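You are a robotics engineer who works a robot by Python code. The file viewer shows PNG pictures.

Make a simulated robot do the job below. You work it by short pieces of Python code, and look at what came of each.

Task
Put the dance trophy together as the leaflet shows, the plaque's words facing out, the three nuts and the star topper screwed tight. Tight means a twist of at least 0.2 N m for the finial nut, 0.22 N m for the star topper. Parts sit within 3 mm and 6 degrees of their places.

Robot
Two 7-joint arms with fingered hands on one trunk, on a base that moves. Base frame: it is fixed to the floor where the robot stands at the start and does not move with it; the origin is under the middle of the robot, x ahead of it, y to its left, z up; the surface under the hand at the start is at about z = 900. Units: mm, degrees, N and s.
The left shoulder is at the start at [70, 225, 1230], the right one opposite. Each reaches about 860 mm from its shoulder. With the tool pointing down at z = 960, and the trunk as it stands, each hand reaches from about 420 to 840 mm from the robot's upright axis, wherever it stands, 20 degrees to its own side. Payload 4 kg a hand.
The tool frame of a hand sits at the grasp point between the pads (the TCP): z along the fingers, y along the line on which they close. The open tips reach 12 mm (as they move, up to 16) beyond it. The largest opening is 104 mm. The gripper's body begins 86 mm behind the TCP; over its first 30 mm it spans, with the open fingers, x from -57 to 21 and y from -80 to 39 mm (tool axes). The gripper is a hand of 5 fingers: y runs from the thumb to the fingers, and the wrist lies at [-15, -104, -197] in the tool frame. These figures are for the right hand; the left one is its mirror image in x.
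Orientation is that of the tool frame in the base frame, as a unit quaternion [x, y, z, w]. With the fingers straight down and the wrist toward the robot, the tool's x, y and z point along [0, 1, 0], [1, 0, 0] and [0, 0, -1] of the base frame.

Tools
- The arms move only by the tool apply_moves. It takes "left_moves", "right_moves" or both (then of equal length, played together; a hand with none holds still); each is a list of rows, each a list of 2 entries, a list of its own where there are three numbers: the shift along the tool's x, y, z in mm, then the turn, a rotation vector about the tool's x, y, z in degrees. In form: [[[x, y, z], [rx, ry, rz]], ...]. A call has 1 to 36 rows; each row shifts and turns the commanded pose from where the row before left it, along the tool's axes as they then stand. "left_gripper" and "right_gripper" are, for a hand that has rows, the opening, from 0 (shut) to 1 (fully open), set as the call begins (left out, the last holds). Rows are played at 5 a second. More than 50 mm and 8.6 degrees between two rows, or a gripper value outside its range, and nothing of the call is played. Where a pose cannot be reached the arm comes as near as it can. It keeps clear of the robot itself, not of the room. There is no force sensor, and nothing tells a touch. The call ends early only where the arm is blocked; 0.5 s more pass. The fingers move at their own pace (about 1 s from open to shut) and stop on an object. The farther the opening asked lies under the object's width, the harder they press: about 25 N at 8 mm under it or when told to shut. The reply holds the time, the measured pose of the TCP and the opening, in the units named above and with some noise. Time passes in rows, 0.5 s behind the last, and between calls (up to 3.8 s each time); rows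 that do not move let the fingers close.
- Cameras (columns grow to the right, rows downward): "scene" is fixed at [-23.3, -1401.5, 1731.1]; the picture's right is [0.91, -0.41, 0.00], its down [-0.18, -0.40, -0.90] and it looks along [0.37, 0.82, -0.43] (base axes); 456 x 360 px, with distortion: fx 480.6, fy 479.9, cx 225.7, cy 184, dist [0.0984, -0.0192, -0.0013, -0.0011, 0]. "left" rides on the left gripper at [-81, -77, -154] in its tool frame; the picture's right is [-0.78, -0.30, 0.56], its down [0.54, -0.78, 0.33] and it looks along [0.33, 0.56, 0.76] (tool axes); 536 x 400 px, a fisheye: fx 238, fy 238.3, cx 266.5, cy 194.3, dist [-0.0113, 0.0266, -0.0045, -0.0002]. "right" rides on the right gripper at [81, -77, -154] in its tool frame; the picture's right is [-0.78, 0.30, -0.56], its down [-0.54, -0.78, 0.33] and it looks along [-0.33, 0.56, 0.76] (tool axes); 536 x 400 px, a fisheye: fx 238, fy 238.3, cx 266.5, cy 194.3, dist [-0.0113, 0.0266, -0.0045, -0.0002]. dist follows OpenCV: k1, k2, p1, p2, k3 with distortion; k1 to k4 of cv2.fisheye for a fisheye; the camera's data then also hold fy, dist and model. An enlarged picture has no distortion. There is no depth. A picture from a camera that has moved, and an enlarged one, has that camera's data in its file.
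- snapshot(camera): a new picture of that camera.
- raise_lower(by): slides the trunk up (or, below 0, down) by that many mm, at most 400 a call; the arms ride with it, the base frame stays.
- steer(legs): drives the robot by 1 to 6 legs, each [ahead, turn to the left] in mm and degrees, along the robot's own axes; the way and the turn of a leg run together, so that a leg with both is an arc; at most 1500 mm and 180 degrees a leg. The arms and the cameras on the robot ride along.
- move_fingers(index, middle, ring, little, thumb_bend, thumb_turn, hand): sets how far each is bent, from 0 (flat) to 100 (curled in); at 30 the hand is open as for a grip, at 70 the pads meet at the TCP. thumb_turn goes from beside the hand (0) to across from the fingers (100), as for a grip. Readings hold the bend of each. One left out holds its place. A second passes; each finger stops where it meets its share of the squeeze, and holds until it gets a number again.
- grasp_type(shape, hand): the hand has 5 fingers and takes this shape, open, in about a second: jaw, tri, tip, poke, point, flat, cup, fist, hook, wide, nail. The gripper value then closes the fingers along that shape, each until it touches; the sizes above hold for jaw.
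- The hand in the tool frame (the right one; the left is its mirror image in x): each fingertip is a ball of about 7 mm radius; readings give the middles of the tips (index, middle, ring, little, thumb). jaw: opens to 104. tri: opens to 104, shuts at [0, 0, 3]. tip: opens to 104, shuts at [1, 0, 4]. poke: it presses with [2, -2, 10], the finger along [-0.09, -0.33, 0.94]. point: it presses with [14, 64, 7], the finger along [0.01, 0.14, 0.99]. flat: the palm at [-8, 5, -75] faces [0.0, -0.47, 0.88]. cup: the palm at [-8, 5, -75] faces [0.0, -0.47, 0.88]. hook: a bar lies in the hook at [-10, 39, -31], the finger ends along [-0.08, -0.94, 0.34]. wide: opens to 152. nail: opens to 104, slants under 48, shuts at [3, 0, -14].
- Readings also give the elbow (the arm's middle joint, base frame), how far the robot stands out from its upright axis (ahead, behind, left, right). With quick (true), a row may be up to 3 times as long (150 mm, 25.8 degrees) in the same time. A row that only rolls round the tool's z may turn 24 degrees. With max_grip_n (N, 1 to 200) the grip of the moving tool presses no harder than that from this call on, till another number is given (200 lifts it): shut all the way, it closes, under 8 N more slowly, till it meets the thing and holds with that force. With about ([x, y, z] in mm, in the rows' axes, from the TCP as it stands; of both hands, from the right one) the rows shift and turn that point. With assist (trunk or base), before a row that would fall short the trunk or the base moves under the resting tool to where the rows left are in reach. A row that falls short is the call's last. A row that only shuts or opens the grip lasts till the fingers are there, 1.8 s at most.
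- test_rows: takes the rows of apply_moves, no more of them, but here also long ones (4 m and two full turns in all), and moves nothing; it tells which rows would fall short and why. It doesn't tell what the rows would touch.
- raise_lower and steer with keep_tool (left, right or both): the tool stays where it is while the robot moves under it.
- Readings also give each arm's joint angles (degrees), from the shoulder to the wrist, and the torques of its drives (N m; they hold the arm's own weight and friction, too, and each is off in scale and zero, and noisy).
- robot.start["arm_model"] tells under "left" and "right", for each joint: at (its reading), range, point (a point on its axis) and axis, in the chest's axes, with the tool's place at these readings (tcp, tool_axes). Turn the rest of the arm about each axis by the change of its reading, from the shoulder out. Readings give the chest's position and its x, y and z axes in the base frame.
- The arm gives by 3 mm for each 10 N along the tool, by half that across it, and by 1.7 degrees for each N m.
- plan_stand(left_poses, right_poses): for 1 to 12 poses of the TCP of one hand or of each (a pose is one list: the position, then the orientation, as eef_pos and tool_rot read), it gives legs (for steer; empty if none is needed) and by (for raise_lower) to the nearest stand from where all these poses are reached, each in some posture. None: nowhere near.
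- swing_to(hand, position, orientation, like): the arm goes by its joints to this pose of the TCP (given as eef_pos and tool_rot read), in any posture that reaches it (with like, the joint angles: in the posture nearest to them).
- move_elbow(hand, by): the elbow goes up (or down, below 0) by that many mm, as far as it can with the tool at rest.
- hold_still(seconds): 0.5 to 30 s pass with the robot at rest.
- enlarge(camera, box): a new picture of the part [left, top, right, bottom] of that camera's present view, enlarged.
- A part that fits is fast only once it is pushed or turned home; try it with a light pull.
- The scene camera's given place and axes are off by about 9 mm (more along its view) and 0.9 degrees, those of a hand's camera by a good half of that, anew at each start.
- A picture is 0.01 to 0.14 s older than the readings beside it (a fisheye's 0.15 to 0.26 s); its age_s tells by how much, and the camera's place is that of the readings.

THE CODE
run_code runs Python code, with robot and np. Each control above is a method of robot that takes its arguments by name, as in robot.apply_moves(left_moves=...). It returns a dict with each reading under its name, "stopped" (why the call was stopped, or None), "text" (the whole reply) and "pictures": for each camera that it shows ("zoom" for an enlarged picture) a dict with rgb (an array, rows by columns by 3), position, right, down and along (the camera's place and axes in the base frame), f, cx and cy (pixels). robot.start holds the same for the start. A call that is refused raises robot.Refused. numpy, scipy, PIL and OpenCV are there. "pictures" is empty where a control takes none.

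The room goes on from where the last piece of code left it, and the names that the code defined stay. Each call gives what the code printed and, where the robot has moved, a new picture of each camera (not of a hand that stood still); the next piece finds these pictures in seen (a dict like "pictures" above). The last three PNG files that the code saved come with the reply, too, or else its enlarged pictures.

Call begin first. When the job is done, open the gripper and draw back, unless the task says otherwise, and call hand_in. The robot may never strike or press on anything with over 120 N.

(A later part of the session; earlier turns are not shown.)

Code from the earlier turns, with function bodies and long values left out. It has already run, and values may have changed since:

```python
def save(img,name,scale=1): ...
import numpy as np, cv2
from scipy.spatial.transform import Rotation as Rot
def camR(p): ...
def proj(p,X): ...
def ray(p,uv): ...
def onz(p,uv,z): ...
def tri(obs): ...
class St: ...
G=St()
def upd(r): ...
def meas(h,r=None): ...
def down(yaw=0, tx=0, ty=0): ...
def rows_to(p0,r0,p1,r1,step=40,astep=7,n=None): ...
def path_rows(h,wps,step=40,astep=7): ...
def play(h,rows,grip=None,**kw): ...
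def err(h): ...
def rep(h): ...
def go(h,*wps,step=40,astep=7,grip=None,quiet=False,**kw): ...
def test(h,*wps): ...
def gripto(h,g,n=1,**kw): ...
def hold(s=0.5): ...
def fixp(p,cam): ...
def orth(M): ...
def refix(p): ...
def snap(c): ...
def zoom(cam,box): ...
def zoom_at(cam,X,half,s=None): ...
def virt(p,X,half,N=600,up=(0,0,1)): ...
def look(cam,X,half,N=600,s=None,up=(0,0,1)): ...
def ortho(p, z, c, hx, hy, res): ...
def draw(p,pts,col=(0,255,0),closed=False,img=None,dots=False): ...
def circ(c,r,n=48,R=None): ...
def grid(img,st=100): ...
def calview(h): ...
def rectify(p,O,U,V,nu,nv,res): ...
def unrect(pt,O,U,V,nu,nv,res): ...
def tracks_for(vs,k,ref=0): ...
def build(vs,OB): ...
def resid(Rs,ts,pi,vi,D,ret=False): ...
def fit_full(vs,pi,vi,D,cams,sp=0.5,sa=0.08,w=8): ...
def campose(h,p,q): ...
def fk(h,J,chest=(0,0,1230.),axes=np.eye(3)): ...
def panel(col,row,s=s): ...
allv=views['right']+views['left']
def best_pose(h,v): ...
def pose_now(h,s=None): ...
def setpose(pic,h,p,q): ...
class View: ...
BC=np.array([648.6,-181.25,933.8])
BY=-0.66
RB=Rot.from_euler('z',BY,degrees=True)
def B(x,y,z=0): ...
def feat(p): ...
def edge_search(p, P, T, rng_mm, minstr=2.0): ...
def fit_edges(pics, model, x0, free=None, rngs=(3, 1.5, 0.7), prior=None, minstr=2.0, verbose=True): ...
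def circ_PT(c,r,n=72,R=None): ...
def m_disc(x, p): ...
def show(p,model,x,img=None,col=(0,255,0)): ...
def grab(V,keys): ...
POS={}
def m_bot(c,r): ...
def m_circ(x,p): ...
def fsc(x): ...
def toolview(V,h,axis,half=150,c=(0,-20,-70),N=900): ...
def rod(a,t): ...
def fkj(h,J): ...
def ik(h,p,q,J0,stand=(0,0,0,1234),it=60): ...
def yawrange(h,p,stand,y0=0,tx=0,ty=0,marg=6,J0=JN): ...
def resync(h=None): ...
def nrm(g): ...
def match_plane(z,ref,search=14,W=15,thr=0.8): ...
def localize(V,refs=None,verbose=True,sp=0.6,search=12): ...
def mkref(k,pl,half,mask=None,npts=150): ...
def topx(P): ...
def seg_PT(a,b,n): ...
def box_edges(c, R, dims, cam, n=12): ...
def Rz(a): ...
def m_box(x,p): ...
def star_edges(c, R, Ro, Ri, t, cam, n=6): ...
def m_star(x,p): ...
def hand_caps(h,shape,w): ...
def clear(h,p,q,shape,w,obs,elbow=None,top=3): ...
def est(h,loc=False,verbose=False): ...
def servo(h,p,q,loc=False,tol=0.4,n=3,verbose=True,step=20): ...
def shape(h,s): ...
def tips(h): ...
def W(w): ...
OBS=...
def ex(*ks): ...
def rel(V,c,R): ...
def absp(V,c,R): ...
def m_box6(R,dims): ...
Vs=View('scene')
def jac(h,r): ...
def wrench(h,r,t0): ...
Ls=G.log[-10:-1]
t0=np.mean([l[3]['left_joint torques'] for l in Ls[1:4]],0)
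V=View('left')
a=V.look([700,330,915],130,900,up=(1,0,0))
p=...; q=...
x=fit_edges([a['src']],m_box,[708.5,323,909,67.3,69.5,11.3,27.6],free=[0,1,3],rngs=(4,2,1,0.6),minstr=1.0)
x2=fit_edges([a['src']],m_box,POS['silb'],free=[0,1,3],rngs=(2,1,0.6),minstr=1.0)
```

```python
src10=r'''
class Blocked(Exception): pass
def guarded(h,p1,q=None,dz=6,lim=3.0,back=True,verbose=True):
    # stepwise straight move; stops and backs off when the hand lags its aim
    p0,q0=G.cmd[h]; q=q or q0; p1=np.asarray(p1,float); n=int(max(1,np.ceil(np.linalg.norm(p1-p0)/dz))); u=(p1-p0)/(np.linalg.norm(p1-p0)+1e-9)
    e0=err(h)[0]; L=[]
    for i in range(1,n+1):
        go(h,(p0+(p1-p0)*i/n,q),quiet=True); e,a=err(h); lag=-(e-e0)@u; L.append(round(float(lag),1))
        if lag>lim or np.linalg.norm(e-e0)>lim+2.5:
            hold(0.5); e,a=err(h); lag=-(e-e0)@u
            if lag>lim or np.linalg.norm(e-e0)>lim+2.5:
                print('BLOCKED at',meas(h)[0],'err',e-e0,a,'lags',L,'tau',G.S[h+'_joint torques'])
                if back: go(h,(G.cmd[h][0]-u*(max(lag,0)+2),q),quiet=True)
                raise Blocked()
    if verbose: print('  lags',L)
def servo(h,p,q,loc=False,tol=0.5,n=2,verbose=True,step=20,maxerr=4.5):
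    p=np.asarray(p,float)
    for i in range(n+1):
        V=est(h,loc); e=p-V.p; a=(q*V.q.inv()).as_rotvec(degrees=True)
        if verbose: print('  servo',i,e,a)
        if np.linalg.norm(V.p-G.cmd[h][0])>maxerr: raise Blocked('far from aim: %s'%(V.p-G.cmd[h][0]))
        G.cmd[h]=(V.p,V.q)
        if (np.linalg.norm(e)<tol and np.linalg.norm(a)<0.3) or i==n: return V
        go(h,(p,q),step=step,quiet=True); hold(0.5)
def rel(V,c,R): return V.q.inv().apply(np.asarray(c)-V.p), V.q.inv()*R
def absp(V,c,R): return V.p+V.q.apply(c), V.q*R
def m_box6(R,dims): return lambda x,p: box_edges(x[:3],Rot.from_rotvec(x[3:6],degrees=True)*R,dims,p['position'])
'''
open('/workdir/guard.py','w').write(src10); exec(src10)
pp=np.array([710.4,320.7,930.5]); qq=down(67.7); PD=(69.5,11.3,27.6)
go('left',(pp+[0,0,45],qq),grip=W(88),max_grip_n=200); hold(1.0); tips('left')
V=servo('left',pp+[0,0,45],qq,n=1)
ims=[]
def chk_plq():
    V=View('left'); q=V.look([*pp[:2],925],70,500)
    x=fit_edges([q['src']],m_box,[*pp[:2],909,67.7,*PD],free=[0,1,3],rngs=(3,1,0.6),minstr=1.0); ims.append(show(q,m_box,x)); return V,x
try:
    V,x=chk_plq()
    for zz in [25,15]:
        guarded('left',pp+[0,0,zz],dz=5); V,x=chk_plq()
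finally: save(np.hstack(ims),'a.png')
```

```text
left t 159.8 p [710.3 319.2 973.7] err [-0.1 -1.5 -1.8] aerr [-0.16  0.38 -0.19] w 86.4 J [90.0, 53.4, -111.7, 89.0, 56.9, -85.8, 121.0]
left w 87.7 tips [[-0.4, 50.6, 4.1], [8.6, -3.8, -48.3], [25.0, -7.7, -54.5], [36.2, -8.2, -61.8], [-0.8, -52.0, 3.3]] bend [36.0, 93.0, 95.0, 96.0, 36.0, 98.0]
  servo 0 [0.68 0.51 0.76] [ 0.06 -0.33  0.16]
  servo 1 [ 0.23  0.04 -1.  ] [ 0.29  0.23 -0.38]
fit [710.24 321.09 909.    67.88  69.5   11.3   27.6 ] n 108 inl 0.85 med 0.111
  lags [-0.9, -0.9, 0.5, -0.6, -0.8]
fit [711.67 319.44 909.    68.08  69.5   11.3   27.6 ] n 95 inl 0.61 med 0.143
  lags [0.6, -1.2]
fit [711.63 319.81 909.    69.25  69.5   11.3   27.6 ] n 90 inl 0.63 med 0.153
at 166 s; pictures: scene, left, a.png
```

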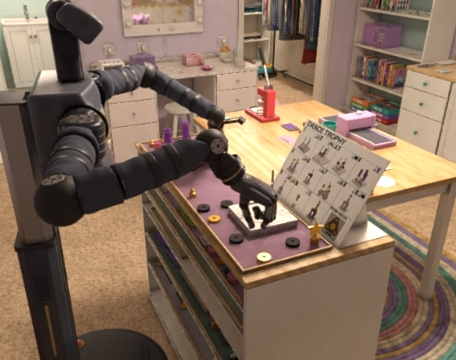

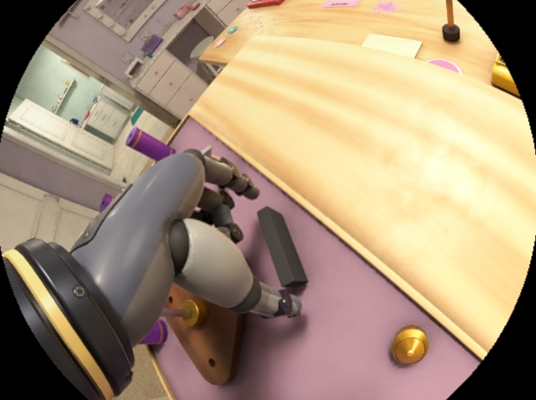

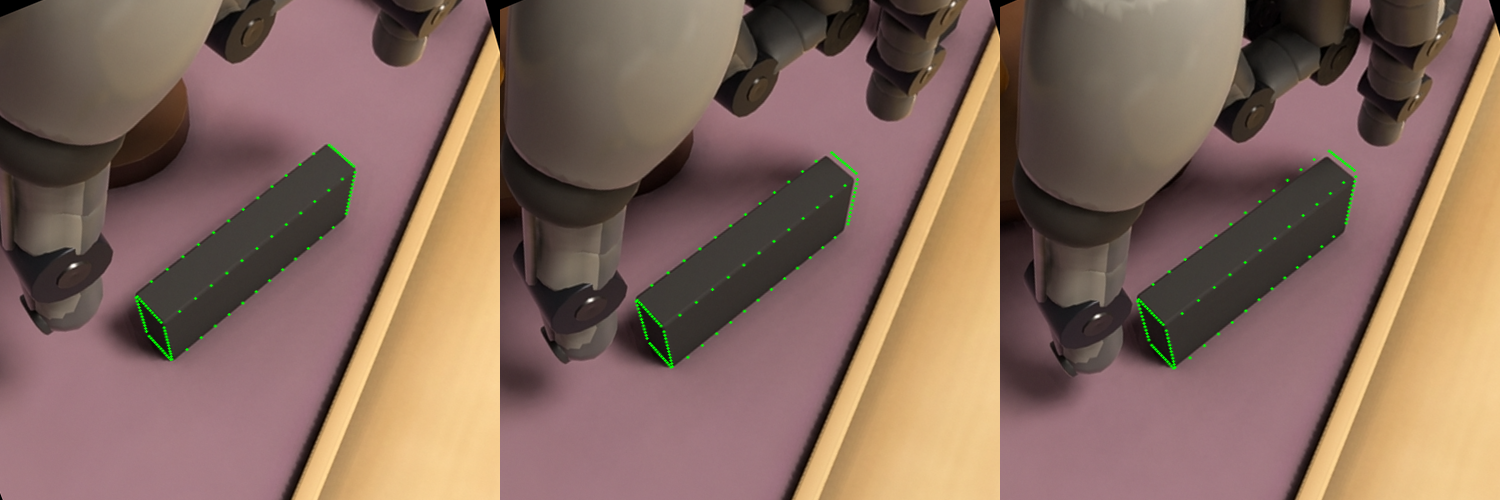

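```python
_play0=play; _hold0=hold; _Vinit=View.__init__
def play(*a,**k):
    G.fresh=True; return _play0(*a,**k)
def hold(s=0.5):
    G.fresh=False; return _hold0(s)
def _vi(s,h):
    if getattr(G,'fresh',False): hold(0.5)
    _Vinit(s,h)
View.__init__=_vi; G.fresh=True
ims=[]
try:
    V,x=chk_plq(); print('in tool',rel(V,x[:3],Rz(x[3]))[0])
    guarded('left',pp,dz=4); V,x=chk_plq(); c=rel(V,x[:3],Rz(x[3]))[0]; print('in tool',c)
    assert abs(c[0])<1.5 and abs(c[1])<4
    gripto('left',0,6,max_grip_n=10); tips('left'); rep('left')
    V0,x0=chk_plq()
finally: save(np.hstack(ims),'a.png')
```

```text
fit [710.26 321.01 909.    67.98  69.5   11.3   27.6 ] n 108 inl 0.7 med 0.122
in tool [-0.13  0.04 34.86]
  lags [0.9, 2.5, 2.0, 2.6]
fit [710.32 320.9  909.    67.69  69.5   11.3   27.6 ] n 102 inl 0.81 med 0.128
in tool [ 0.74 -0.48 22.65]
left w 65.6 tips [[0.2, 37.0, 3.6], [8.8, -3.7, -56.4], [24.7, -6.1, -63.5], [35.8, -7.0, -69.1], [0.8, -42.7, 2.8]] bend [47.0, 99.0, 100.0, 100.0, 42.0, 100.0]
left t 171.1 p [712.  321.  931.3] err [1.6 0.3 0.8] aerr [ 0.02  0.05 -0.09] w 65.6 J [84.5, 51.4, -111.7, 85.3, 54.5, -81.7, 123.6]
fit [709.11 319.33 909.    67.89  69.5   11.3   27.6 ] n 97 inl 0.66 med 0.174
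at 172 s; pictures: scene, left, a.png
```

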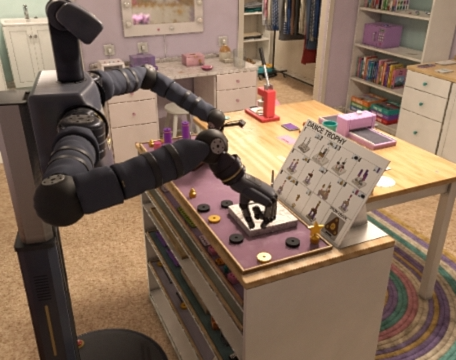

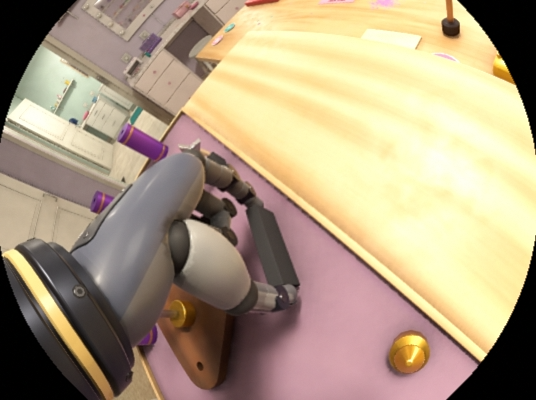

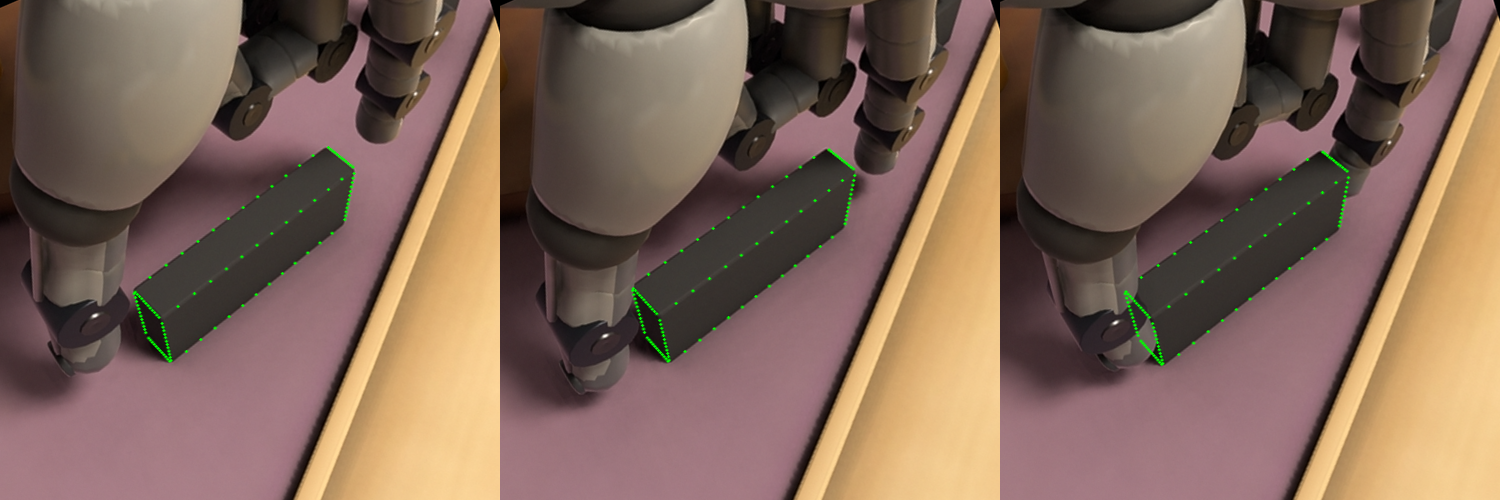

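```python
IH=rel(V0,x0[:3],Rz(x0[3]))
def fit_held_box(V,IH,dims,half=55,prior=[1,1,0.5,3,3,3],rngs=(2,1,0.6),N=600):
    c,R=absp(V,*IH); q=V.look(c+R.apply([0,0,dims[2]/2]),half,N); m=m_box6(R,dims)
    x=fit_edges([q['src']],m,[*c,0,0,0],rngs=rngs,minstr=1.0,prior=prior)
    c2,R2=x[:3],Rot.from_rotvec(x[3:],degrees=True)*R
    return rel(V,c2,R2),c2,R2,show(q,m,x),q
go('left',(pp+[0,0,20],qq),step=8); V=View('left'); tips('left')
IH,c,R,im1,_=fit_held_box(V,IH,PD); print(IH[0],R.as_euler('xyz',degrees=True))
SL=B(0,68,-6)
go('left',(pp+[0,0,100],qq),step=15)
print(test('left',((660,100,1030),down(20)),((648,-90,1010),down(0))))
go('left',((660,100,1030),down(20)),((648,-80,1010),down(0)),step=25); tips('left')
V=View('left'); localize(V)
IH,c,R,im2,_=fit_held_box(V,IH,PD); print(IH[0],R.as_euler('xyz',degrees=True))
save(np.hstack([im1,im2]),'a.png')
```

```text
left t 172.6 p [710.9 321.4 950.7] err [0.5 0.7 0.2] aerr [ 0.14 -0.49 -0.07] w 65.6 J [86.1, 52.4, -111.1, 87.2, 54.4, -83.6, 122.8]
left w 65.6 tips [[0.2, 37.0, 3.6], [9.1, -2.6, -59.3], [25.7, -5.7, -65.8], [36.6, -6.2, -70.5], [0.8, -42.7, 2.8]] bend [47.0, 100.0, 100.0, 100.0, 42.0, 100.0]
fit [708.71 318.85 927.82  -0.48  -0.32  -0.05] n 103 inl 0.72 med 0.053
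[ 1.22 -2.61 22.4 ] [-0.56 -0.19 67.42]
left t 174.7 p [ 711.4  321.5 1030.1] err [ 1.   0.8 -0.4] aerr [ 0.45 -0.09 -0.3 ] w 65.6 J [93.5, 55.3, -107.9, 91.4, 57.8, -91.5, 117.4]
every row is in reach
left fingertips at the last pose, as now bent (base frame): [[684.0, -90.0, 1004.0], [645.0, -81.0, 1067.0], [642.0, -65.0, 1074.0], [641.0, -53.0, 1078.0], [604.0, -90.0, 1005.0]]
left t 178.9 p [ 645.   -79.5 1009.7] err [-3.   0.5 -0.3] aerr [ 0.24 -0.08 -0.08] w 65.6 J [92.1, 17.3, -107.7, 96.9, 51.6, -76.1, 99.8]
left w 65.6 tips [[0.2, 37.0, 3.6], [9.1, -2.6, -59.3], [25.7, -5.7, -65.8], [36.6, -6.2, -70.5], [0.8, -42.7, 2.8]] bend [47.0, 100.0, 100.0, 100.0, 42.0, 100.0]
loc left [139, 116, 126] corr [ 1.07  0.09 -0.14  0.06  0.04 -0.03] res 0.061
fit [644.05 -77.92 987.31   0.63  -0.74  -0.13] n 95 inl 0.74 med 0.087
[ 1.27 -2.41 22.5 ] [ 0.66 -0.64 -0.43]
at 179 s; pictures: scene, left, a.png
```

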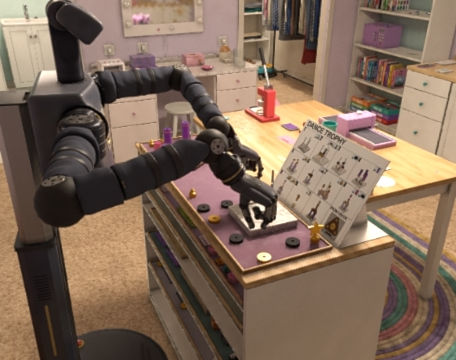

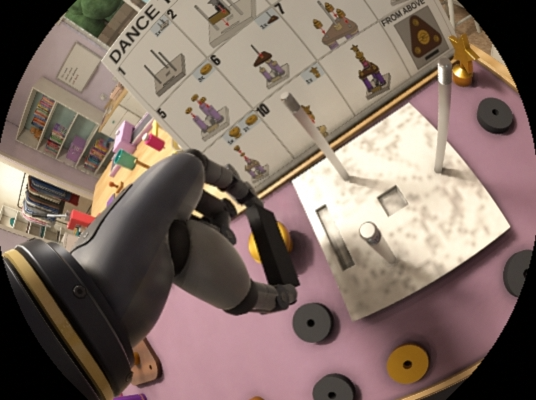

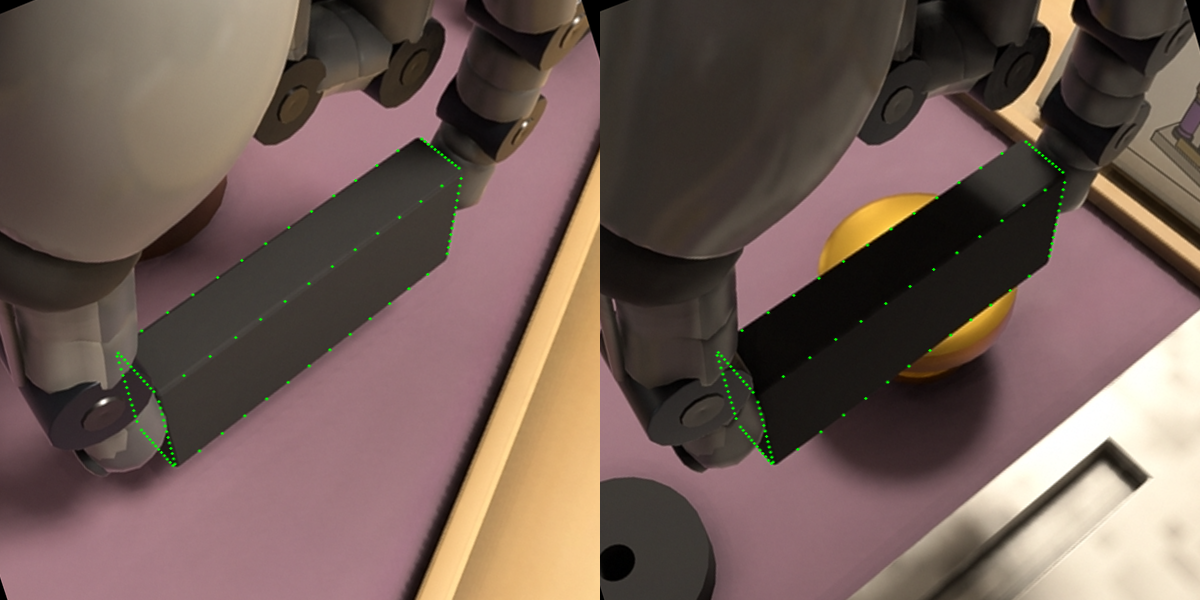

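```python
def m_rect(x,p):
    c=np.array(x[:3]); R=Rz(x[3]); a,b=x[4]/2,x[5]/2; K=[(-a,-b,0),(a,-b,0),(a,b,0),(-a,b,0)]
    S=[seg_PT(K[i],K[(i+1)%4],12) for i in range(4)]
    return c+R.apply(np.vstack([s[0] for s in S])),R.apply(np.vstack([s[1] for s in S]))
qs=V.look(B(0,68),48,700); qp=V.look(B(0,0),24,700)
pics=[v['z'][0] for v in allv]
xs=fit_edges(pics+[qs['src']],m_rect,[*B(0,68),BY,72,13.4],free=[0,1,3,4,5],rngs=(1,0.6))
xp=fit_edges(pics+[qp['src']],m_rect,[*B(0,0),BY,24,24],free=[0,1,3,4,5],rngs=(1,0.6))
xb=fit_edges(pics,m_rect,[*B(0,0),BY,170,170],free=[0,1,2,3,4,5],rngs=(1,0.6))
print(RB.inv().apply(xs[:3]-BC),RB.inv().apply(xp[:3]-BC))
im=show(qs,m_rect,xs); show(qs,m_rect,xs-[0,0,6,0,0,0],im,(255,0,0)); im2=show(qp,m_rect,xp); show(qp,m_rect,xp-[0,0,6,0,0,0],im2,(255,0,0))
save(np.hstack([im,im2]),'a.png')
def tool_for(IH,c,R):
    q=R*IH[1].inv(); return np.asarray(c)-q.apply(IH[0]),q
p,q=tool_for(IH,xs[:3]+[0,0,30],RB); G.cmd['left']=(V.p,V.q)
print(clear('left',*tool_for(IH,xs[:3]-[0,0,6],RB),'tip',82,ex('plq')))
go('left',(p,q),step=10)
p,q=tool_for(IH,xs[:3]+[0,0,4],RB); guarded('left',p,q,dz=7)
V=servo('left',p,q,loc=True,tol=0.3,n=3)
IH,c,R,im1,qv=fit_held_box(V,IH,PD,N=800); print(IH[0],c-xs[:3],R.as_euler('xyz',degrees=True))
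save(show(qv,m_rect,xs,im1,(255,0,0)),'b.png')
```

```text
fit [ 649.31 -113.18  933.8    -0.57   71.51   13.34] n 951 inl 0.81 med 0.096
fit [ 648.61 -181.06  933.8    -0.34   23.46   23.46] n 940 inl 0.79 med 0.092
fit [ 648.89 -181.15  933.26   -0.57  169.98  170.03] n 890 inl 0.87 med 0.088
[-0.07 68.07  0.  ] [0.01 0.19 0.  ]
[(4.8, 'marble', 2), (15.2, 'rodB', 12), (17.6, 'rodA', 0)]
left t 180.7 p [ 654.  -113.8  983.5] err [ 2.06  0.51 -2.78] aerr [-0.16 -0.   -0.14] w 66.1 J [88.2, 11.5, -107.4, 88.6, 50.3, -73.6, 98.9]
  lags [0.6, 0.2, -0.2, -0.2]
  servo 0 [-0.84  0.04  2.55] [0.24 0.08 0.24]
  servo 1 [ 0.25  0.35 -0.11] [-0.23 -0.08 -0.11]
  servo 2 [0.17 0.43 0.03] [-0.24 -0.08 -0.12]
  servo 3 [-0.52  0.04  0.54] [ 0.41  0.14 -0.12]
fit [ 649.25 -113.87  938.43    0.5    -0.18    0.05] n 108 inl 0.72 med 0.085
[ 0.76 -3.05 21.32] [-0.06 -0.69  4.63] [ 0.09 -0.32 -0.49]
at 187 s; pictures: scene, left, a.png, b.png
```

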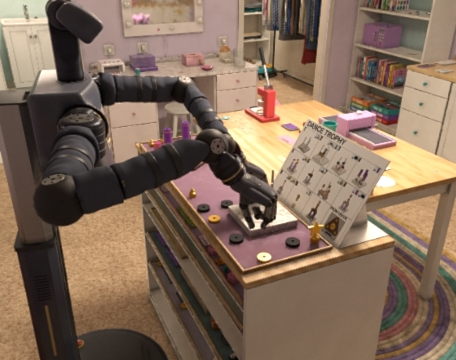

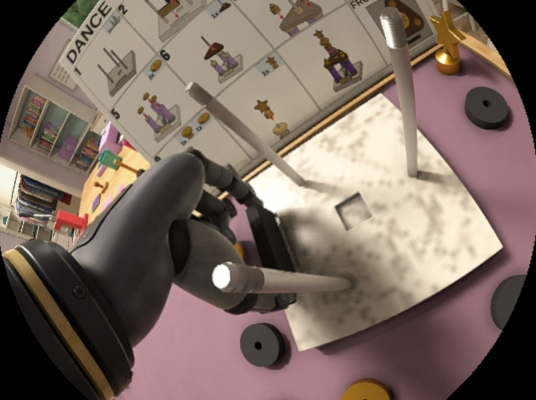

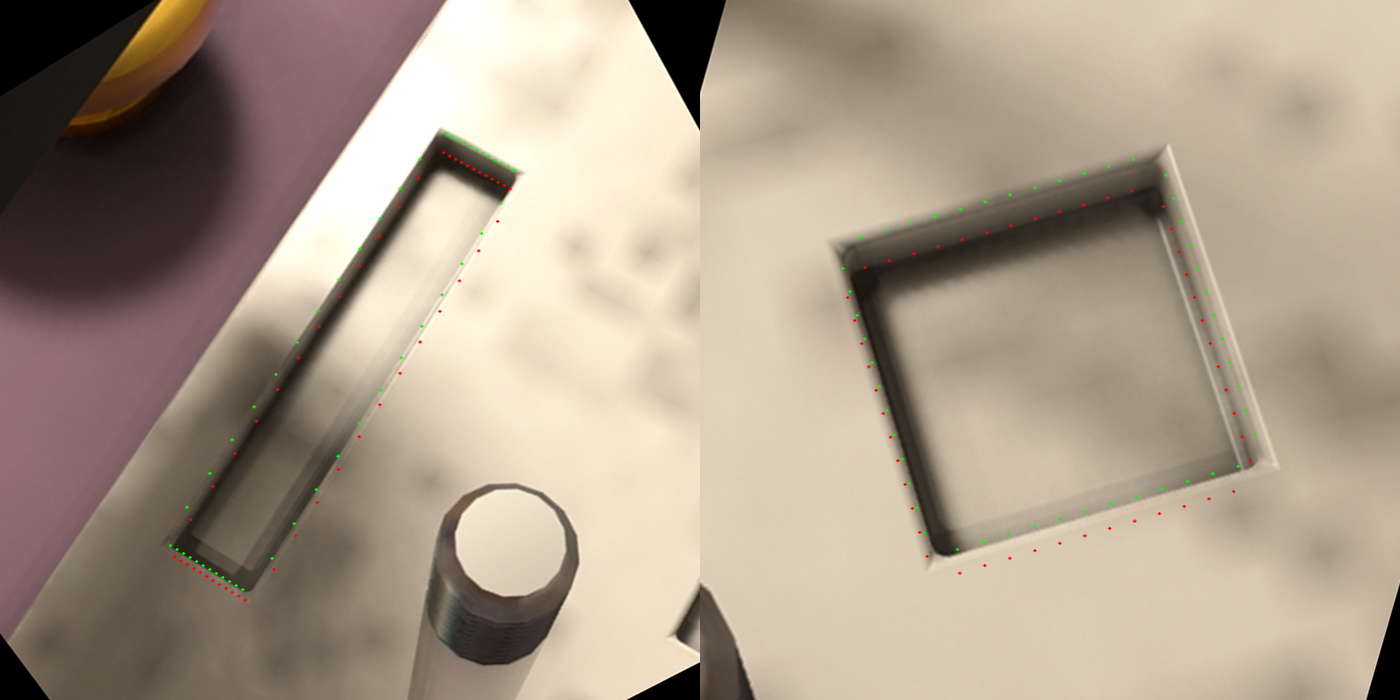

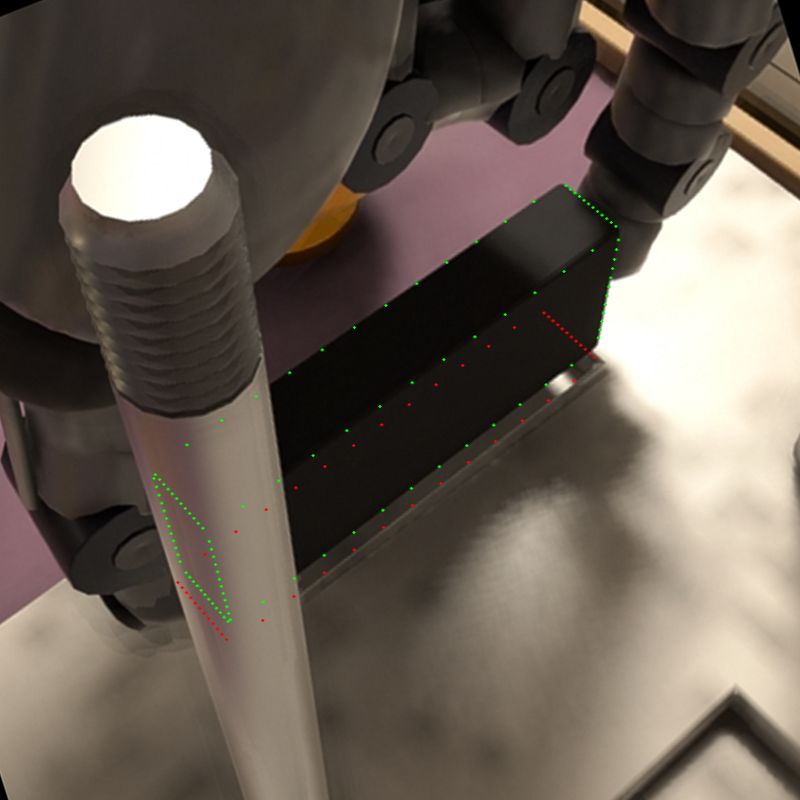

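```python
IHp=(np.array([1.2,-2.55,22.4]),IH[1])
p0,q0=G.cmd['left']; pt=p0+[-0.25,0.3,0]
t0=np.array(G.S['left_joint torques'])
for dz in [1.5,3,4.5,6,7.5,9,10.5,12]:
    go('left',(pt-[0,0,dz],q0),quiet=True); V=est('left',True)
    c,R=absp(V,*IHp); lag=V.p[2]-(pt[2]-dz)
    print(dz,'plaque',c-xs[:3],'lag',round(lag,2),'F',wrench('left',G.S,t0)[:3],'w',G.S['left_gripper_width'])
    if lag>2.0: break
IH2,c,R,im1,qv=fit_held_box(V,IHp,PD,N=800,prior=[.3,.3,.2,2,2,2]); print(IH2[0],c-xs[:3],R.as_euler('xyz',degrees=True))
save(show(qv,m_rect,xs,im1,(255,0,0)),'b.png')
```

```text
1.5 plaque [-0.84 -0.1   1.76] lag -0.28 F [-0.16 -1.53 -0.36] w 66.8
3 plaque [-0.68 -0.39  0.48] lag -0.06 F [-0.18 -1.75  0.97] w 66.8
4.5 plaque [-0.47 -0.78 -0.87] lag 0.09 F [-1.21 -1.43  0.53] w 66.8
6 plaque [-0.3  -0.91 -2.05] lag 0.41 F [ 0.55 -1.86  0.69] w 66.8
7.5 plaque [-0.67  0.09 -3.41] lag 0.55 F [ 0.21 -1.68  0.2 ] w 66.8
9 plaque [-0.58 -0.04 -4.66] lag 0.8 F [ 1.25 -2.42 -0.55] w 67.5
10.5 plaque [-0.19  0.25 -5.87] lag 1.1 F [-0.31 -2.28  1.59] w 67.3
12 plaque [-0.3   0.38 -6.18] lag 2.28 F [ 0.3  -1.38  2.7 ] w 67.1
fit [ 650.06 -112.1   927.25    1.64   -1.14   -1.19] n 102 inl 0.66 med 0.163
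[ 1.91 -1.5  22.75] [ 0.75  1.08 -6.55] [ 1.73 -1.55 -1.72]
at 195 s; pictures: scene, left, b.png
```

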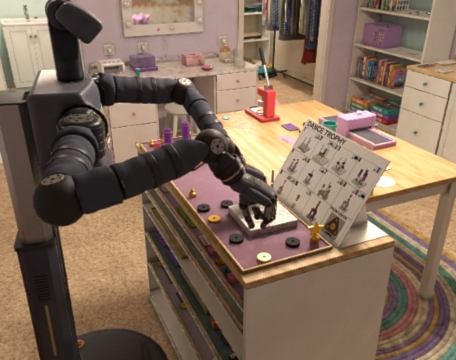

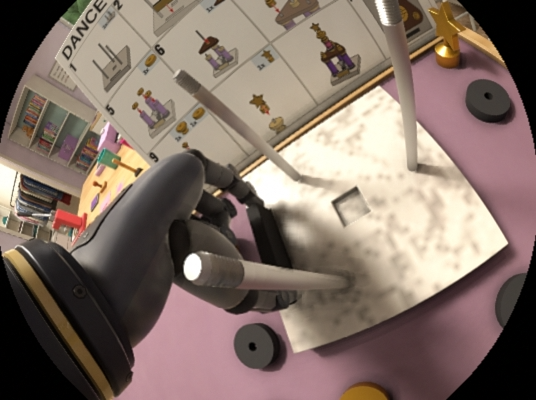

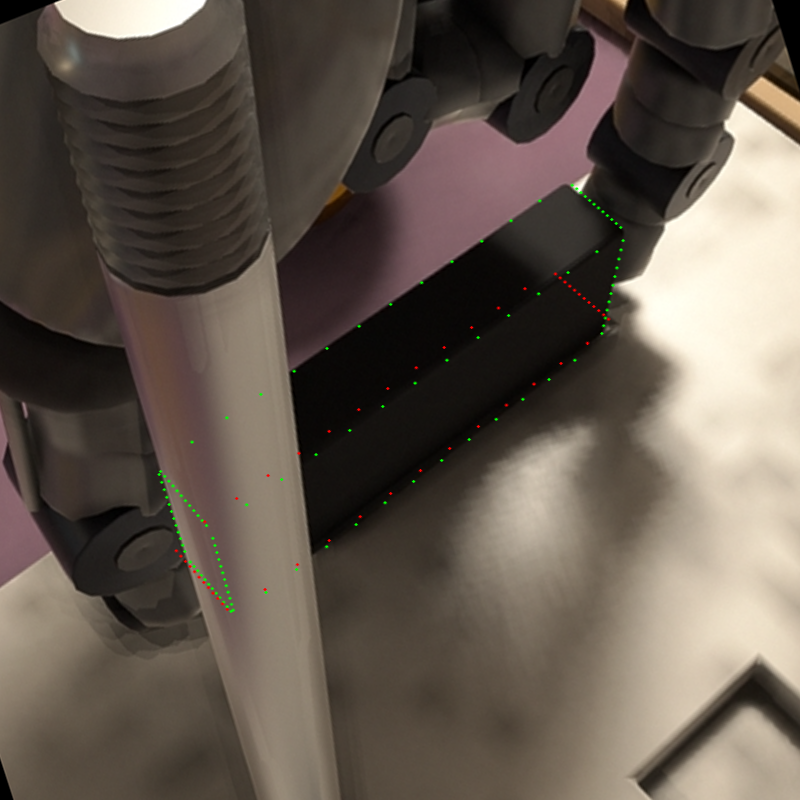

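```python
def topm(x,p):
    P,T=m_rect([x[0],x[1],x[2],x[3],69.5,11.3],p); return P,T
for dz in [13.5,15,16.5,12,10,8.5]:
    go('left',(pt-[0,0,dz],q0),quiet=True); V=est('left',True)
    c,R=absp(V,*IHp); lag=V.p[2]-(pt[2]-dz)
    z=V.zoom(xs[:3]+[0,0,15],55)
    x=fit_edges([z],topm,[*xs[:2],955.4,BY],free=[2],rngs=(2,1,0.6),minstr=1.0,verbose=False)
    print(dz,'by hand',c-xs[:3],'top z',round(x[2],2),'lag',round(lag,2),'F',wrench('left',G.S,t0)[:3],'w',G.S['left_gripper_width'],G.S['left_fingertips'][0],G.S['left_fingertips'][4])
```

```text
13.5 by hand [-0.24  0.1  -6.51] top z 955.4 lag 3.46 F [-0.01 -1.27  3.85] w 67.2 [-0.6, 37.3, 4.4] [-0.5, -42.7, 2.7]
15 by hand [-0.14 -0.07 -7.03] top z 955.42 lag 4.44 F [ 0.52 -0.14  5.96] w 67.0 [-0.6, 37.3, 4.4] [-0.5, -42.7, 2.7]
16.5 by hand [-0.39 -0.03 -7.29] top z 955.26 lag 5.68 F [ 1.56 -2.1   5.43] w 67.1 [-0.6, 37.3, 4.4] [-0.5, -42.7, 2.7]
12 by hand [-0.38  0.22 -6.57] top z 954.86 lag 1.89 F [ 1.07 -1.86  1.98] w 66.9 [-0.6, 37.3, 4.4] [-1.0, -43.0, 3.5]
10 by hand [-1.04  0.07 -6.08] top z 954.29 lag 0.38 F [ 0.13 -2.23  0.57] w 67.2 [-0.6, 37.3, 4.4] [-1.0, -43.0, 3.5]
8.5 by hand [-0.96 -0.13 -5.31] top z 955.08 lag -0.35 F [ 1.02 -2.88  0.56] w 67.4 [-0.6, 37.3, 4.4] [-1.0, -43.0, 3.5]
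at 201 s; pictures: scene, 537_zoom.png, 538_zoom.png, 539_zoom.png
```

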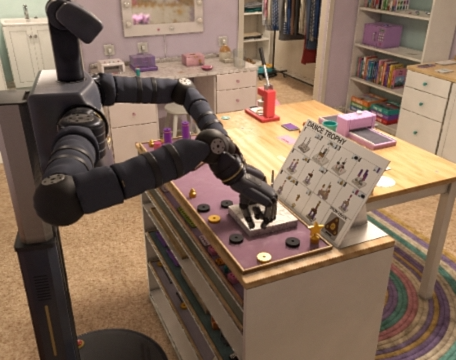

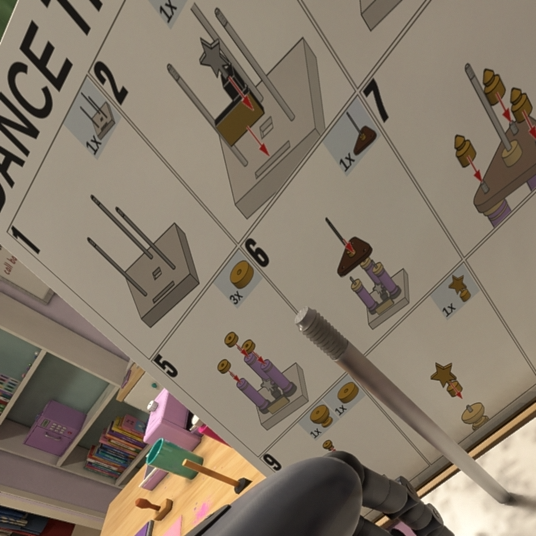

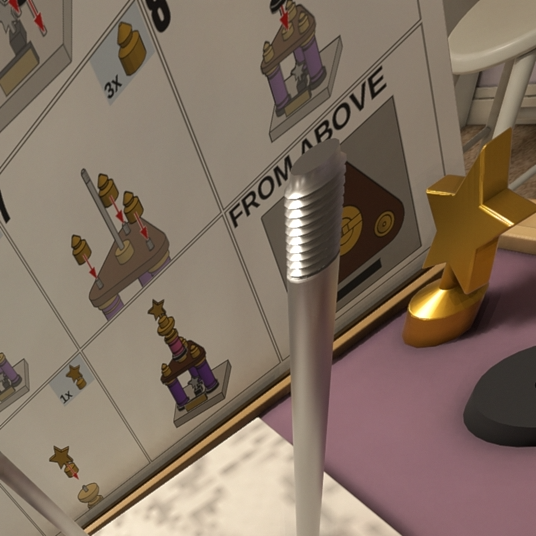

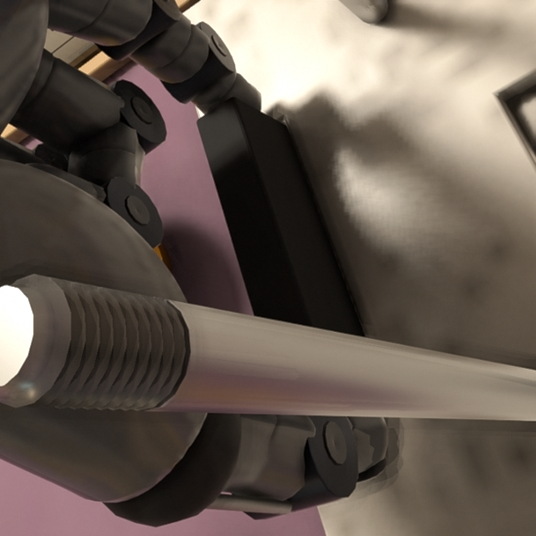

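```python
for dz in [6.5,5.5,9,12]:
    go('left',(pt+[0.5,0,0]-[0,0,dz],q0),quiet=True); V=est('left',True)
    c,R=absp(V,*IHp); lag=V.p[2]-(pt[2]-dz)
    z=V.zoom(xs[:3]+[0,0,15],55)
    x=fit_edges([z],topm,[*xs[:2],max(955.4,c[2]+27.6),BY],free=[2],rngs=(2,1,0.6),minstr=1.0,verbose=False)
    print(dz,'by hand',c-xs[:3],'top z',round(x[2],2),'lag',round(lag,2),'F',wrench('left',G.S,t0)[:3],'w',G.S['left_gripper_width'])
assert c[2]-xs[2]<-5.3
go('left',(pt+[0.5,0,0]-[0,0,10.5],q0),quiet=True)
gripto('left',W(86),5); tips('left')
p,q=G.cmd['left']
go('left',(p+[0,0,30],q),step=8); go('left',(p+[0,40,100],q),step=20)
V=View('left'); localize(V); qv=V.look(xs[:3]+[0,0,10],55,700)
x=fit_edges([qv['src']],m_box,[*xs[:2],927.8,BY,*PD],free=[0,1,2,3],rngs=(2,1,0.6),minstr=1.0)
Vs=View('scene'); 
save(np.hstack([show(qv,m_box,x),Vs.look(xs[:3]+[0,0,10],70,700)['rgb']]),'a.png')
```

```text
6.5 by hand [-0.22  0.61 -2.31] top z 959.0 lag 0.65 F [-1.19  0.07  0.56] w 67.4
5.5 by hand [-0.15  0.41 -1.62] top z 959.87 lag 0.34 F [-0.51 -1.51  0.16] w 67.4
9 by hand [-0.12 -0.06 -5.39] top z 955.63 lag 0.07 F [ 1.25 -2.54 -0.94] w 64.9
12 by hand [ 0.02 -0.52 -6.88] top z 954.45 lag 1.6 F [-0.49 -1.58  2.8 ] w 64.9
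left w 85.5 tips [[0.5, 50.1, 4.4], [9.0, -4.3, -47.2], [24.5, -7.6, -55.8], [36.2, -7.8, -62.5], [0.4, -50.8, 2.7]] bend [37.0, 93.0, 95.0, 96.0, 37.0, 98.0]
left t 208.4 p [ 650.9 -115.4  979.2] err [-1.8  -1.36 -0.04] aerr [ 0.09 -0.03  0.06] w 85.5 J [87.4, 11.2, -107.8, 88.4, 49.4, -73.4, 100.1]
left t 210.0 p [ 651.5  -73.7 1048.6] err [-1.2   0.34 -0.64] aerr [ 0.09 -0.03  0.06] w 85.5 J [95.4, 19.8, -104.7, 98.4, 55.6, -77.1, 96.6]
loc left [133, 113, 133] corr [ 0.68  0.13  0.11 -0.02  0.01  0.  ] res 0.047
fit [ 649.89 -113.03  927.68   -1.21   69.5    11.3    27.6 ] n 105 inl 0.76 med 0.107
at 211 s; pictures: scene, left, a.png
```

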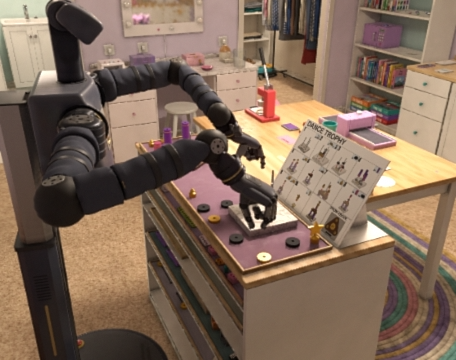

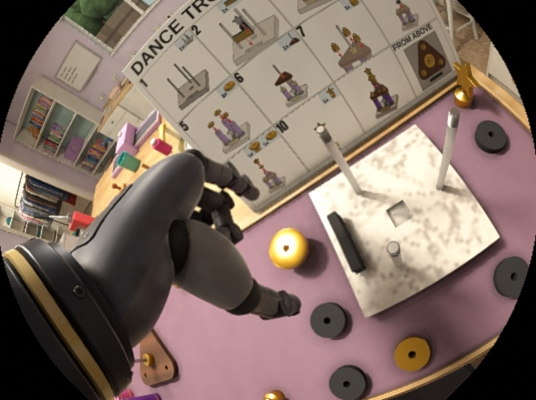

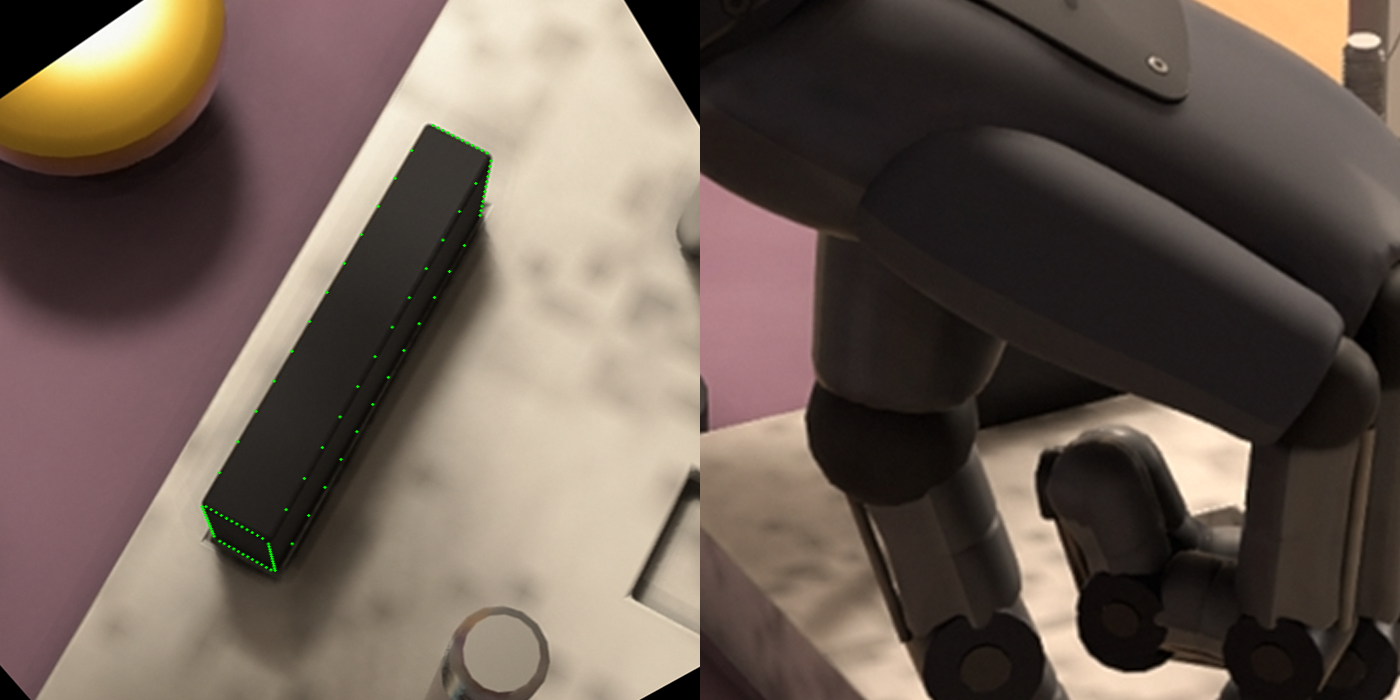

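```python
OBS['plq']=(649.9,-113,-1,70,12,955.5)
rods={k:OBS[k] for k in ['rodA','rodB','rodC','plq']}
for zc in [46,50]:
  for tx in [-15,-8,0,8]:
    for ty in [0,8,14]:
        q=down(-90+BY,tx,ty); c=B(0,0,-6+zc); p=c-q.apply([0,0,3.5])
        print(zc,tx,ty,q.apply([0,0,-1]),clear('left',p,q,'tip',20,rods),clear('left',p,q,'tip',6,rods,top=1))
```

```text
46 -15 0 [0.   0.26 0.97] [(-9.4, 'rodA', 18), (15.5, 'rodC', 0), (25.0, 'rodB', 15)] [(-9.4, 'rodA', 18)]
46 -15 8 [-0.13  0.26  0.96] [(5.1, 'rodA', 18), (11.1, 'rodB', 15), (16.8, 'rodC', 0)] [(5.1, 'rodA', 18)]
46 -15 14 [-0.24  0.26  0.94] [(0.9, 'rodB', 15), (15.2, 'rodA', 10), (18.3, 'rodC', 0)] [(0.9, 'rodB', 15)]
46 -8 0 [0.   0.14 0.99] [(-4.7, 'rodA', 18), (10.4, 'rodC', 0), (23.6, 'rodB', 12)] [(-4.7, 'rodA', 18)]
46 -8 8 [-0.14  0.14  0.98] [(8.6, 'rodA', 18), (11.6, 'rodB', 12), (11.9, 'rodC', 0)] [(8.6, 'rodA', 18)]
46 -8 14 [-0.24  0.14  0.96] [(1.2, 'rodB', 15), (13.6, 'rodC', 0), (18.6, 'rodA', 10)] [(1.2, 'rodB', 15)]
46 0 0 [0. 0. 1.] [(2.1, 'rodA', 18), (5.2, 'rodC', 0), (21.5, 'rodB', 12)] [(2.1, 'rodA', 18)]
46 0 8 [-0.14  0.    0.99] [(7.0, 'rodC', 0), (8.3, 'rodB', 12), (14.3, 'rodA', 18)] [(8.3, 'rodB', 12)]
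46 0 14 [-0.24  0.    0.97] [(-1.3, 'rodB', 12), (8.9, 'rodC', 0), (23.6, 'rodA', 10)] [(-1.3, 'rodB', 12)]
46 8 0 [-0.   -0.14  0.99] [(0.8, 'rodC', 0), (10.5, 'rodA', 18), (23.5, 'rodB', 12)] [(3.2, 'rodC', 3)]
46 8 8 [-0.14 -0.14  0.98] [(1.8, 'rodC', 3), (11.4, 'rodB', 12), (21.6, 'rodA', 18)] [(1.8, 'rodC', 3)]
46 8 14 [-0.24 -0.14  0.96] [(2.0, 'rodC', 6), (3.0, 'rodB', 12), (29.3, 'rodA', 10)] [(2.0, 'rodC', 6)]
50 -15 0 [0.   0.26 0.97] [(-6.1, 'rodA', 18), (15.5, 'rodC', 0), (25.5, 'rodB', 15)] [(-6.1, 'rodA', 18)]
50 -15 8 [-0.13  0.26  0.96] [(7.0, 'rodA', 18), (11.7, 'rodB', 15), (16.8, 'rodC', 0)] [(7.0, 'rodA', 18)]
50 -15 14 [-0.24  0.26  0.94] [(1.3, 'rodB', 15), (15.2, 'rodA', 10), (18.3, 'rodC', 0)] [(1.3, 'rodB', 15)]
50 -8 0 [0.   0.14 0.99] [(-1.3, 'rodA', 18), (10.4, 'rodC', 0), (23.6, 'rodB', 12)] [(-1.3, 'rodA', 18)]
50 -8 8 [-0.14  0.14  0.98] [(11.0, 'rodA', 18), (11.6, 'rodB', 12), (11.9, 'rodC', 0)] [(11.0, 'rodA', 18)]
50 -8 14 [-0.24  0.14  0.96] [(2.7, 'rodB', 15), (13.6, 'rodC', 0), (18.6, 'rodA', 10)] [(2.7, 'rodB', 15)]
50 0 0 [0. 0. 1.] [(5.2, 'rodC', 0), (5.6, 'rodA', 18), (21.8, 'rodB', 12)] [(5.6, 'rodA', 18)]
50 0 8 [-0.14  0.    0.99] [(7.0, 'rodC', 0), (8.5, 'rodB', 12), (16.9, 'rodA', 18)] [(8.5, 'rodB', 12)]
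50 0 14 [-0.24  0.    0.97] [(-1.3, 'rodB', 12), (8.9, 'rodC', 0), (23.6, 'rodA', 10)] [(-1.3, 'rodB', 12)]
50 8 0 [-0.   -0.14  0.99] [(0.8, 'rodC', 0), (13.8, 'rodA', 18), (23.5, 'rodB', 12)] [(3.2, 'rodC', 3)]
50 8 8 [-0.14 -0.14  0.98] [(1.8, 'rodC', 3), (11.6, 'rodB', 12), (24.3, 'rodA', 18)] [(1.8, 'rodC', 3)]
50 8 14 [-0.24 -0.14  0.96] [(2.0, 'rodC', 6), (3.1, 'rodB', 12), (29.3, 'rodA', 10)] [(2.0, 'rodC', 6)]
at 211 s; pictures: none, as the robot has not moved
```

```python
SILB=(21.3,21.6,21.9)
def m_sil(R):
    def m(x,p):
        Rr=Rot.from_rotvec(x[3:6],degrees=True)*R; c=np.array(x[:3])
        a=box_edges(c,Rr,SILB,p['position']); b=star_edges(c+Rr.apply([0,0,46.1]),Rr,19.9,9.7,5.6,p['position'])
        return tuple(np.concatenate([u,v]) for u,v in zip(a,b))
    return m
def fit_sil(V,c,R,free=(0,1,5),prior=None,rngs=(3,1.5,0.7),N=500):
    q=V.look(np.asarray(c)+[0,0,28],42,N); m=m_sil(R)
    x=fit_edges([q['src']],m,[*c,0,0,0],free=free,rngs=rngs,minstr=1.2,prior=prior)
    return x[:3],Rot.from_rotvec(x[3:],degrees=True)*R,show(q,m,x)
c=np.array([718.85,444.7,908.5]); R=Rz(-15.8)
pp=c+[0,0,51]; qq=down(74.2)
print(clear('left',pp,qq,'tip',26,ex('sil')))
go('left',((660,100,1100),down(20)),(pp+[0,0,90],qq),grip=W(28),step=40)
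go('left',(pp+[0,0,45],qq),step=12)
ims=[]
try:
    V=servo('left',pp+[0,0,45],qq,n=1); c,R,im=fit_sil(V,c,R); ims.append(im); pp=c+[0,0,51]
    guarded('left',pp+[0,0,20],dz=6); V=View('left'); c,R,im=fit_sil(V,c,R); ims.append(im); print(rel(V,c,R)[0]); tips('left')
    assert np.abs(rel(V,c,R)[0][:2]).max()<2.5
    guarded('left',pp,dz=5); V=servo('left',pp,qq,n=1); c,R,im=fit_sil(V,c,R); ims.append(im); print(rel(V,c,R)[0])
finally: save(np.hstack(ims),'a.png')
```

```text
[(39.0, 'mat', 14), (44.4, 'rimF', 2), (66.0, 'plate', 14)]
left t 214.3 p [ 722.3  445.6 1050.8] err [3.45 0.9  1.3 ] aerr [ 0.26  0.2  -0.07] w 28.4 J [98.5, 63.7, -110.7, 81.1, 59.3, -86.6, 105.4]
left t 215.6 p [ 721.6  445.1 1006.3] err [2.75 0.4  1.8 ] aerr [ 0.26  0.2  -0.07] w 28.4 J [92.9, 62.7, -110.9, 79.8, 57.8, -82.2, 108.7]
  servo 0 [-1.29 -0.16 -2.02] [-0.27 -0.24  0.11]
  servo 1 [-0.6   0.35  0.11] [-0.09  0.2   0.08]
fit [719.14 443.66 908.5    0.     0.     0.15] n 163 inl 0.72 med 0.132
  lags [0.1, -2.0, -1.0, -2.0, -1.9]
fit [719.1  444.56 908.5    0.     0.     0.19] n 175 inl 0.72 med 0.133
[ 0.62  0.88 69.97]
left w 28.4 tips [[-1.1, 20.7, 4.0], [9.0, -4.3, -47.2], [25.5, -7.0, -55.0], [36.1, -7.7, -61.2], [-0.1, -22.5, 3.5]] bend [59.0, 93.0, 95.0, 96.0, 60.0, 100.0]
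  lags [0.1, 1.0, 1.5, 0.7]
  servo 0 [0.7 0.8 0.7] [-0.1   0.25  0.13]
  servo 1 [ 0.79  0.14 -0.08] [0.41 0.03 0.1 ]
fit [718.72 443.45 908.5    0.     0.     0.05] n 172 inl 0.69 med 0.152
[-0.25  0.38 51.08]
at 225 s; pictures: scene, left, a.png
```

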